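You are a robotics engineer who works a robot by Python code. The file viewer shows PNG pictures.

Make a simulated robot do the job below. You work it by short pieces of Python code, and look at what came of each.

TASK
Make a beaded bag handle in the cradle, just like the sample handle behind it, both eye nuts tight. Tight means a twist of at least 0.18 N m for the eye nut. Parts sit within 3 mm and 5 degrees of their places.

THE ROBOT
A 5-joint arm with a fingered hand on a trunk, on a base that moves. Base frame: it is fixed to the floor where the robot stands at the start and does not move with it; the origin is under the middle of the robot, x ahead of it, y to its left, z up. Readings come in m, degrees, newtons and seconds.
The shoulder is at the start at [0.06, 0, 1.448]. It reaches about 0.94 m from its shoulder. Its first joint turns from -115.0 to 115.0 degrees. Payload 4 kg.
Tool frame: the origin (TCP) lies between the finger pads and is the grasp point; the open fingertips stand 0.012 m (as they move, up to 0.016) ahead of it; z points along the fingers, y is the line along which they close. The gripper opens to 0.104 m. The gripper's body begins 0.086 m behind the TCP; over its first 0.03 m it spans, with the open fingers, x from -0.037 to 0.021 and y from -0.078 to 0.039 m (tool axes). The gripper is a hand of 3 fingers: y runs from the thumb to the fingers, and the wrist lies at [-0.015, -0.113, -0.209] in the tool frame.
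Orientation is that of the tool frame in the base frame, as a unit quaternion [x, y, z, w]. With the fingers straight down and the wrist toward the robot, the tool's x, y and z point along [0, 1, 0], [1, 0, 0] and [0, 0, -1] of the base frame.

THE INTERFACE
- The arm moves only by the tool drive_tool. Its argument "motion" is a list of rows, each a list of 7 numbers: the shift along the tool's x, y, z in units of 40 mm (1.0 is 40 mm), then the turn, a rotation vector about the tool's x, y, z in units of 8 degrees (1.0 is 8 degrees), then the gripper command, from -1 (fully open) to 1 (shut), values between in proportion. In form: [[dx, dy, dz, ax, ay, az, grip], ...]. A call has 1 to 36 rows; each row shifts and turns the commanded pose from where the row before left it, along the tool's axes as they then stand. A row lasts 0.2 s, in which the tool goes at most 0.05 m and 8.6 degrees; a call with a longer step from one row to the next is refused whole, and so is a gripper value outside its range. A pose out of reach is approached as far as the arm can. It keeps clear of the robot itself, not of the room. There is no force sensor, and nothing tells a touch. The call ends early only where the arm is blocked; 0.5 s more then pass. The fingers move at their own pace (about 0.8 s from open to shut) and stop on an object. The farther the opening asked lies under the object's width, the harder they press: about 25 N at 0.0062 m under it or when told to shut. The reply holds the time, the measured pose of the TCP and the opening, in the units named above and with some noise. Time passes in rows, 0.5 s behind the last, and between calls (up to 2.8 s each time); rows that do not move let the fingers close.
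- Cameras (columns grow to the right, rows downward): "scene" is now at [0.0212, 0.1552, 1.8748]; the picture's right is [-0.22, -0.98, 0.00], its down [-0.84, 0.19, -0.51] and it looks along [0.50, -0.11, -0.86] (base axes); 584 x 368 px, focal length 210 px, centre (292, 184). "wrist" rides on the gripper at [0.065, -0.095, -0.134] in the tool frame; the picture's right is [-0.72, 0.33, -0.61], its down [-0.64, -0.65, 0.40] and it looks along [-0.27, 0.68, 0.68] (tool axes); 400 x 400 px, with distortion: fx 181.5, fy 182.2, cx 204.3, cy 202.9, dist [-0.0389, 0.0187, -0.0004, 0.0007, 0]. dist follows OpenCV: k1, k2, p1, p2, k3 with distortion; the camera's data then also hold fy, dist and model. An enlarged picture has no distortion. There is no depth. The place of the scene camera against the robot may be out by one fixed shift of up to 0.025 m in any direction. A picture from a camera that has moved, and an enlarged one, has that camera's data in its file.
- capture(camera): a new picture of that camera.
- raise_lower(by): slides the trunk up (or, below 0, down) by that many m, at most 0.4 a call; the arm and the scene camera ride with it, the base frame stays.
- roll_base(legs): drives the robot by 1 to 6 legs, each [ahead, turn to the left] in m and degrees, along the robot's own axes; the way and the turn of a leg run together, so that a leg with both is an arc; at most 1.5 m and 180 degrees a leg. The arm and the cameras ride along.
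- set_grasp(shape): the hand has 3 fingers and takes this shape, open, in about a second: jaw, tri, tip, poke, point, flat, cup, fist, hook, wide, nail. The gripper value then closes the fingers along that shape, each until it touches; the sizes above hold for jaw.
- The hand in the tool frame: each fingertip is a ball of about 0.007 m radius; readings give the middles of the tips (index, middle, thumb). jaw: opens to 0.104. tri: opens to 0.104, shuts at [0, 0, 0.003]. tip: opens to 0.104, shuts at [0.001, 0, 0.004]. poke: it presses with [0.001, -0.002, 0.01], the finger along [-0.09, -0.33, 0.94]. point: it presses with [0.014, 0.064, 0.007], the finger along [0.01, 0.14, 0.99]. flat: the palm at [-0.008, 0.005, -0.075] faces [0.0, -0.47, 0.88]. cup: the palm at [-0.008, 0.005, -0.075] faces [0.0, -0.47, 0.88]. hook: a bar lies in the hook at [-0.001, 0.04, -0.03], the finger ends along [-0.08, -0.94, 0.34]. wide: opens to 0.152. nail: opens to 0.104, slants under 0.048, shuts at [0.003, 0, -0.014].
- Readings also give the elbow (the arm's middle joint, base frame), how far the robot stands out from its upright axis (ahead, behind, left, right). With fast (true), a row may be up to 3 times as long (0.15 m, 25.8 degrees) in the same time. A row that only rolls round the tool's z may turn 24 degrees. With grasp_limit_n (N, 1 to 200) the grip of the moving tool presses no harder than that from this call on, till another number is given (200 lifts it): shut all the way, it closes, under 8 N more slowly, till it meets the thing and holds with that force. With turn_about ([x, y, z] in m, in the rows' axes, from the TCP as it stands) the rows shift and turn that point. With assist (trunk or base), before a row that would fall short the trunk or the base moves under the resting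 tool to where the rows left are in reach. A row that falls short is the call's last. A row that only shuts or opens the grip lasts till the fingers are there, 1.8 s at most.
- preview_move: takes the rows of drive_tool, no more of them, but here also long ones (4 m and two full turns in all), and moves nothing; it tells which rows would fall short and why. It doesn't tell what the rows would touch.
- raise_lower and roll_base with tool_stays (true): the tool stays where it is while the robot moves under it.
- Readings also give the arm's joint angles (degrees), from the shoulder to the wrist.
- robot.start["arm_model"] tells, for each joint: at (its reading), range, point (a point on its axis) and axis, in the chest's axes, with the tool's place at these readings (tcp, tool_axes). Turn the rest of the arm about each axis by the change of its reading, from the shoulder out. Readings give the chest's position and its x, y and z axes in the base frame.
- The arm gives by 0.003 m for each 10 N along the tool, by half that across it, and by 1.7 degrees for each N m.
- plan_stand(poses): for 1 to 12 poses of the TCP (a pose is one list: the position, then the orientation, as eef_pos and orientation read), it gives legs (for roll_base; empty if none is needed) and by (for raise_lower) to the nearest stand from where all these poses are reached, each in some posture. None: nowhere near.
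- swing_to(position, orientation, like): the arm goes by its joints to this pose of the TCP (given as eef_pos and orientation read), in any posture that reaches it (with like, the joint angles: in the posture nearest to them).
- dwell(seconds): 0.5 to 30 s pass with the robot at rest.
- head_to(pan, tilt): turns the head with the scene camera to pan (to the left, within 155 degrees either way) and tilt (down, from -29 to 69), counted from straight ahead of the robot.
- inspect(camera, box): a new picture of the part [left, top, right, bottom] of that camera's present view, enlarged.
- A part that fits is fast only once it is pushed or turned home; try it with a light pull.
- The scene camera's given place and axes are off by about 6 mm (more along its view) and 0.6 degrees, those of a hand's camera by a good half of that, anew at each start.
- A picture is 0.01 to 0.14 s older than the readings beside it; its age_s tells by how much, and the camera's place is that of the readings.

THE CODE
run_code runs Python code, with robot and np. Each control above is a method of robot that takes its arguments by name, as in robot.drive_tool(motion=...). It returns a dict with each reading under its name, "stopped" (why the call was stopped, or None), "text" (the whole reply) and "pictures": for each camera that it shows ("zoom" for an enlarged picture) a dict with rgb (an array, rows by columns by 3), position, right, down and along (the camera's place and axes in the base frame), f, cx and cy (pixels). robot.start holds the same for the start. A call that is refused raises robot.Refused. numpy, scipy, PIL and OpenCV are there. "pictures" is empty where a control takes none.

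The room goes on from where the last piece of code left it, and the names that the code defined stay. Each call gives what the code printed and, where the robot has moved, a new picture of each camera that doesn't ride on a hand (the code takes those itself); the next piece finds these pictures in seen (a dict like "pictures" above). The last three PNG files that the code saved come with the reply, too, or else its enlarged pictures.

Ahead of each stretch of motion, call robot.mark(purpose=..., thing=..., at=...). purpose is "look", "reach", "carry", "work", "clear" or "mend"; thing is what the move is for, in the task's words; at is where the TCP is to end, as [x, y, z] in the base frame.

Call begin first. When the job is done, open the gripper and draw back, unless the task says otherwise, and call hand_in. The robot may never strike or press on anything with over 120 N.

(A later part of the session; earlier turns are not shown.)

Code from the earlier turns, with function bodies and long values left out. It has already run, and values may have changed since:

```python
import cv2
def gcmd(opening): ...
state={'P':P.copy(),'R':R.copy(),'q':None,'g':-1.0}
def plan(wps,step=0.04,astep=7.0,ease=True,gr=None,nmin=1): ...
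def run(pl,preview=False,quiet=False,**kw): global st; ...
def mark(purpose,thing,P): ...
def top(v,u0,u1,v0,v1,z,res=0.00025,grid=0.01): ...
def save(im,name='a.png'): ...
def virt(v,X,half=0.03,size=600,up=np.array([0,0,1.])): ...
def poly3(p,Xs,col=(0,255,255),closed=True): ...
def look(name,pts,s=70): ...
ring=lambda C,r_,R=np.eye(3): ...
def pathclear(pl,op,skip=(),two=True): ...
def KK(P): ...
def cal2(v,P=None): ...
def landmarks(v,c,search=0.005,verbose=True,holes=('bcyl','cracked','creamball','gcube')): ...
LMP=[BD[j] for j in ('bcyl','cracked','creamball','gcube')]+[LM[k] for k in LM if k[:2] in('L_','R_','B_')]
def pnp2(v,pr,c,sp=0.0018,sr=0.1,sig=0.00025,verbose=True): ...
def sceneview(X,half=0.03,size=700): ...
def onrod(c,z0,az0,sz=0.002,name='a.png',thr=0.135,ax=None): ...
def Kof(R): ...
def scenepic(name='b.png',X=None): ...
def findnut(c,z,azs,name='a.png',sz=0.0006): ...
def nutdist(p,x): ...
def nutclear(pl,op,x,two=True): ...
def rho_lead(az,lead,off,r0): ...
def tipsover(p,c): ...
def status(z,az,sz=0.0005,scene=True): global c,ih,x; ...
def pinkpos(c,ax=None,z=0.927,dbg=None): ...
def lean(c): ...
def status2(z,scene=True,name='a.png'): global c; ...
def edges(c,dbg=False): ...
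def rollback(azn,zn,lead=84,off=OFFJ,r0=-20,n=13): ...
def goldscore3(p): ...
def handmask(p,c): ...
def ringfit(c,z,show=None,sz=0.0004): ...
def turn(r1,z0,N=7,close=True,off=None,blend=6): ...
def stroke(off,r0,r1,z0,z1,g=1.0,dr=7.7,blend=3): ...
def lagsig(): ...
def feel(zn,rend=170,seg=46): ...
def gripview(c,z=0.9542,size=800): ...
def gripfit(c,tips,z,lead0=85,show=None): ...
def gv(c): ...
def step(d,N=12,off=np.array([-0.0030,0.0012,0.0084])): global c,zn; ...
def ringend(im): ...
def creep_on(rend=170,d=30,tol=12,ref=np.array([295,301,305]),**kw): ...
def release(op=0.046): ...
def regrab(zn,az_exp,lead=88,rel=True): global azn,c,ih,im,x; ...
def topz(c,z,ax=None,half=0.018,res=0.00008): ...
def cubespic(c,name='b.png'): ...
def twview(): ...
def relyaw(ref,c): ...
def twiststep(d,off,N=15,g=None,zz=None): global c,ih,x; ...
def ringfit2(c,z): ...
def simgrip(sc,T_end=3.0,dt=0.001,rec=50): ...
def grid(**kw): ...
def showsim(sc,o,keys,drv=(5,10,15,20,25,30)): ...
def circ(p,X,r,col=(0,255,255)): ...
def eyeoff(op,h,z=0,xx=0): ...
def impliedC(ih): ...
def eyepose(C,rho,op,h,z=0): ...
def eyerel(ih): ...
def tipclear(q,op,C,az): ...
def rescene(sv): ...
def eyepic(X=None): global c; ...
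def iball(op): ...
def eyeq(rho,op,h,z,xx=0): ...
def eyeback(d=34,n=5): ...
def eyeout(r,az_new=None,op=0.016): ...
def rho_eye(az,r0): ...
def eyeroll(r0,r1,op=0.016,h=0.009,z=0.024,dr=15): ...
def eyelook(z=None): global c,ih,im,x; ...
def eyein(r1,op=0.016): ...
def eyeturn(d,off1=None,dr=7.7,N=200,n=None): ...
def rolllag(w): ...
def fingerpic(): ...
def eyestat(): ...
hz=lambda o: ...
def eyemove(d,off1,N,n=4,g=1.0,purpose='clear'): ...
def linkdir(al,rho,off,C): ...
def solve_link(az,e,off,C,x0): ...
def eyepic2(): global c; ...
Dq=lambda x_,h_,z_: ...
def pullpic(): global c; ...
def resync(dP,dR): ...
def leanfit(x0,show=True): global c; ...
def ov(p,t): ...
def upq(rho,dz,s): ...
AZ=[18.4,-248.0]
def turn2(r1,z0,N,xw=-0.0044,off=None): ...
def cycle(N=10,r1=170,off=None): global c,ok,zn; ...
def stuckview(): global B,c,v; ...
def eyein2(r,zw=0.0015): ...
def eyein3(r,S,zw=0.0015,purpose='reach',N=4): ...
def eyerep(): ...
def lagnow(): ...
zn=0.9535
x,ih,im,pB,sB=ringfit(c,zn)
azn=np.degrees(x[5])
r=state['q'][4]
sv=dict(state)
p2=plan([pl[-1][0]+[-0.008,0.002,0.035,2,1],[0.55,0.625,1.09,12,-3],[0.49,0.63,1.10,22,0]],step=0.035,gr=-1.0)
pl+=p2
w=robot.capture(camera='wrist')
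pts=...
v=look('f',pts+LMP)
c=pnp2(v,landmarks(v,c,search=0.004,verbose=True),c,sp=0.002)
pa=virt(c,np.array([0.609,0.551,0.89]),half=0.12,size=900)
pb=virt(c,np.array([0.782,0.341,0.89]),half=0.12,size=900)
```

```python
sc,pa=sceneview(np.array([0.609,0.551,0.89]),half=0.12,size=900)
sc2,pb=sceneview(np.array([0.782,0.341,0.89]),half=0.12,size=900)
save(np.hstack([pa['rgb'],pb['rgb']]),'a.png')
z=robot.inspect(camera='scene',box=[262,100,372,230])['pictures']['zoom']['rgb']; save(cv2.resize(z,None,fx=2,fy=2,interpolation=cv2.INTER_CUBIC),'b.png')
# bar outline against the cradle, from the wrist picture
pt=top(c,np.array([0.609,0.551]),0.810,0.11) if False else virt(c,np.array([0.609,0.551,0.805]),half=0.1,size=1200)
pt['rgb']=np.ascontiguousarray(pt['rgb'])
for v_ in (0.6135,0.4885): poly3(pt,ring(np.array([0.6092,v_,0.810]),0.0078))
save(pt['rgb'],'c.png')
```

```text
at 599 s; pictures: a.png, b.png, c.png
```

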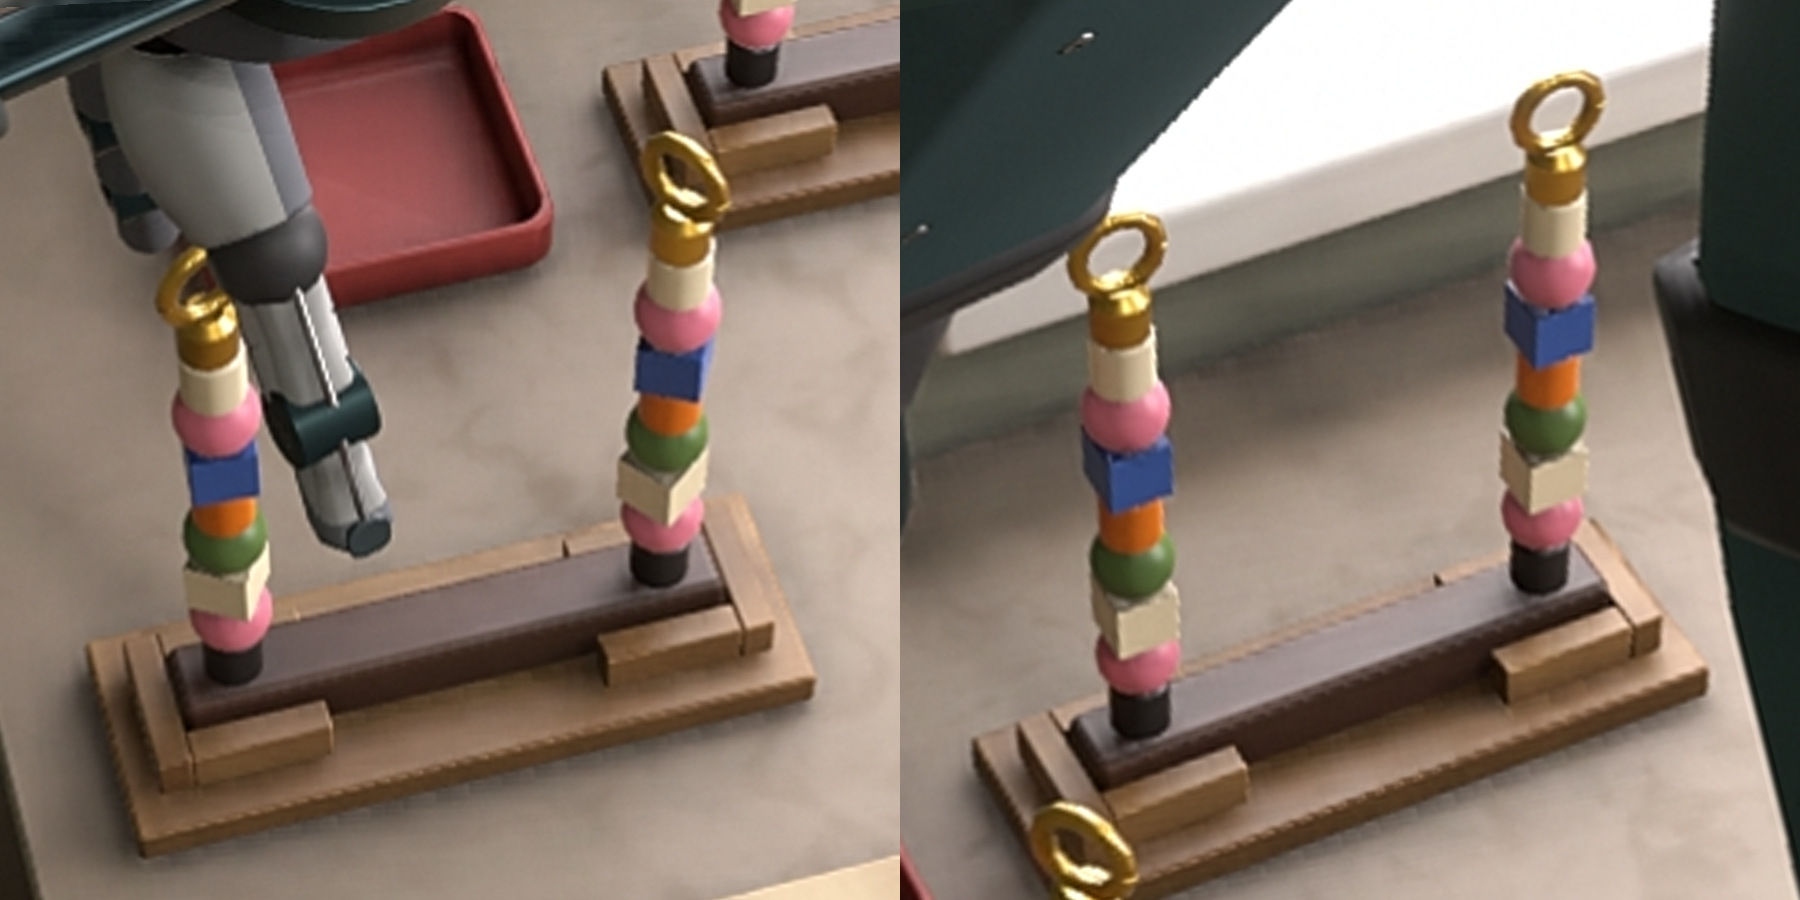

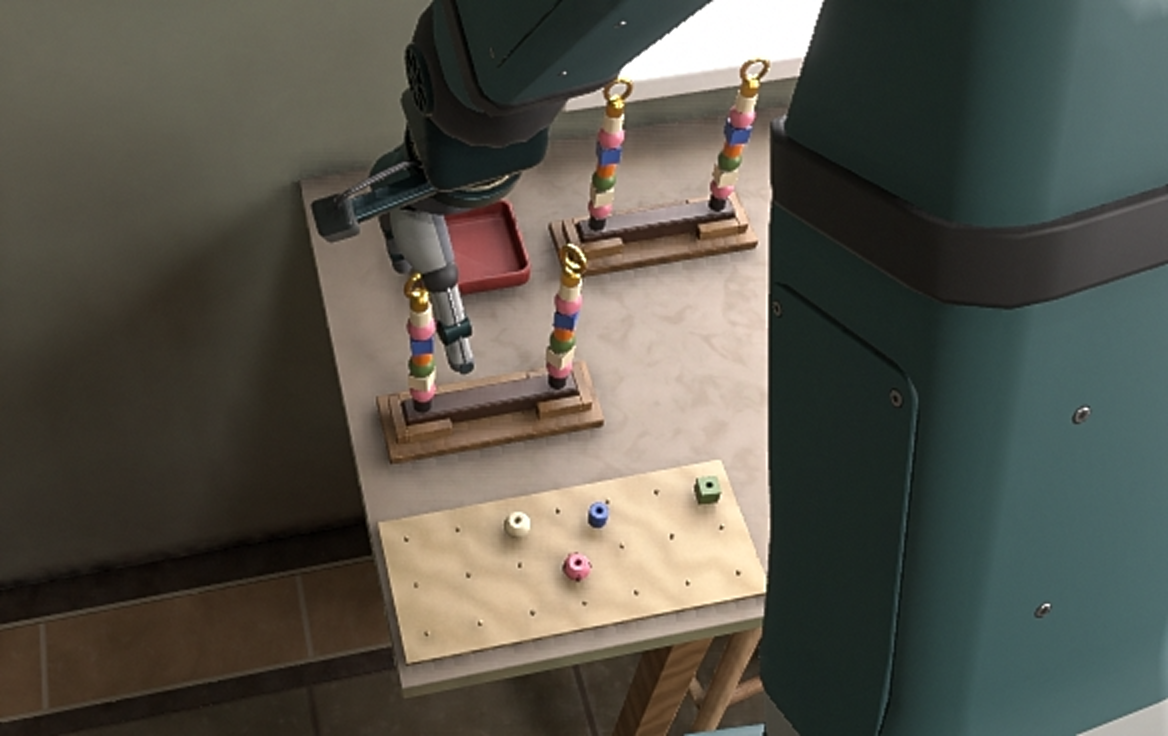

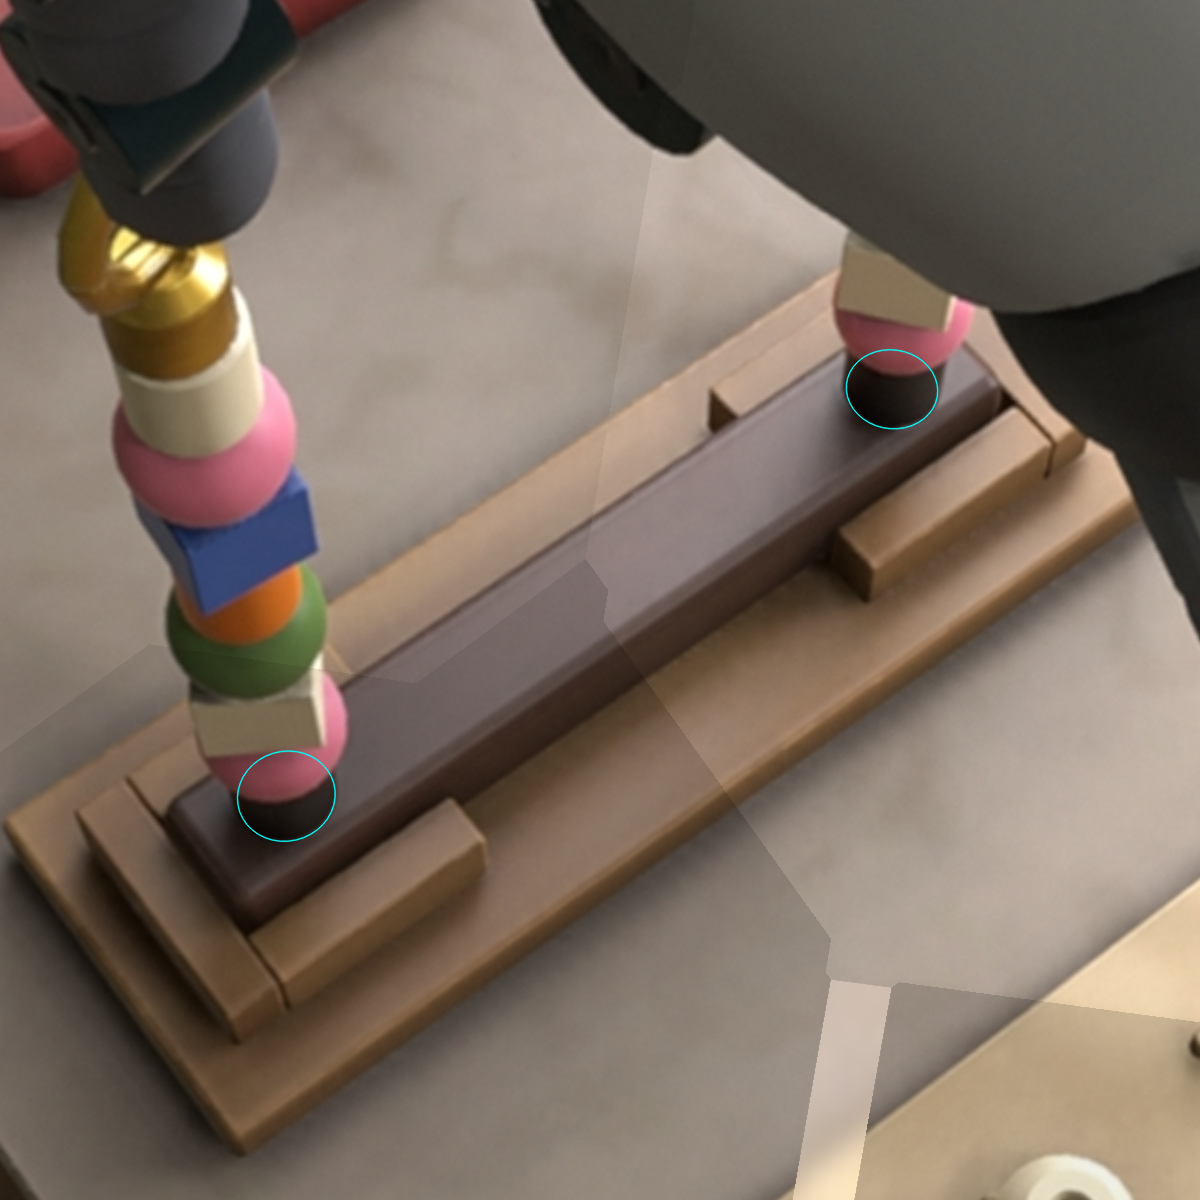

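Request:
hand_in()

```text
Handed in.
```

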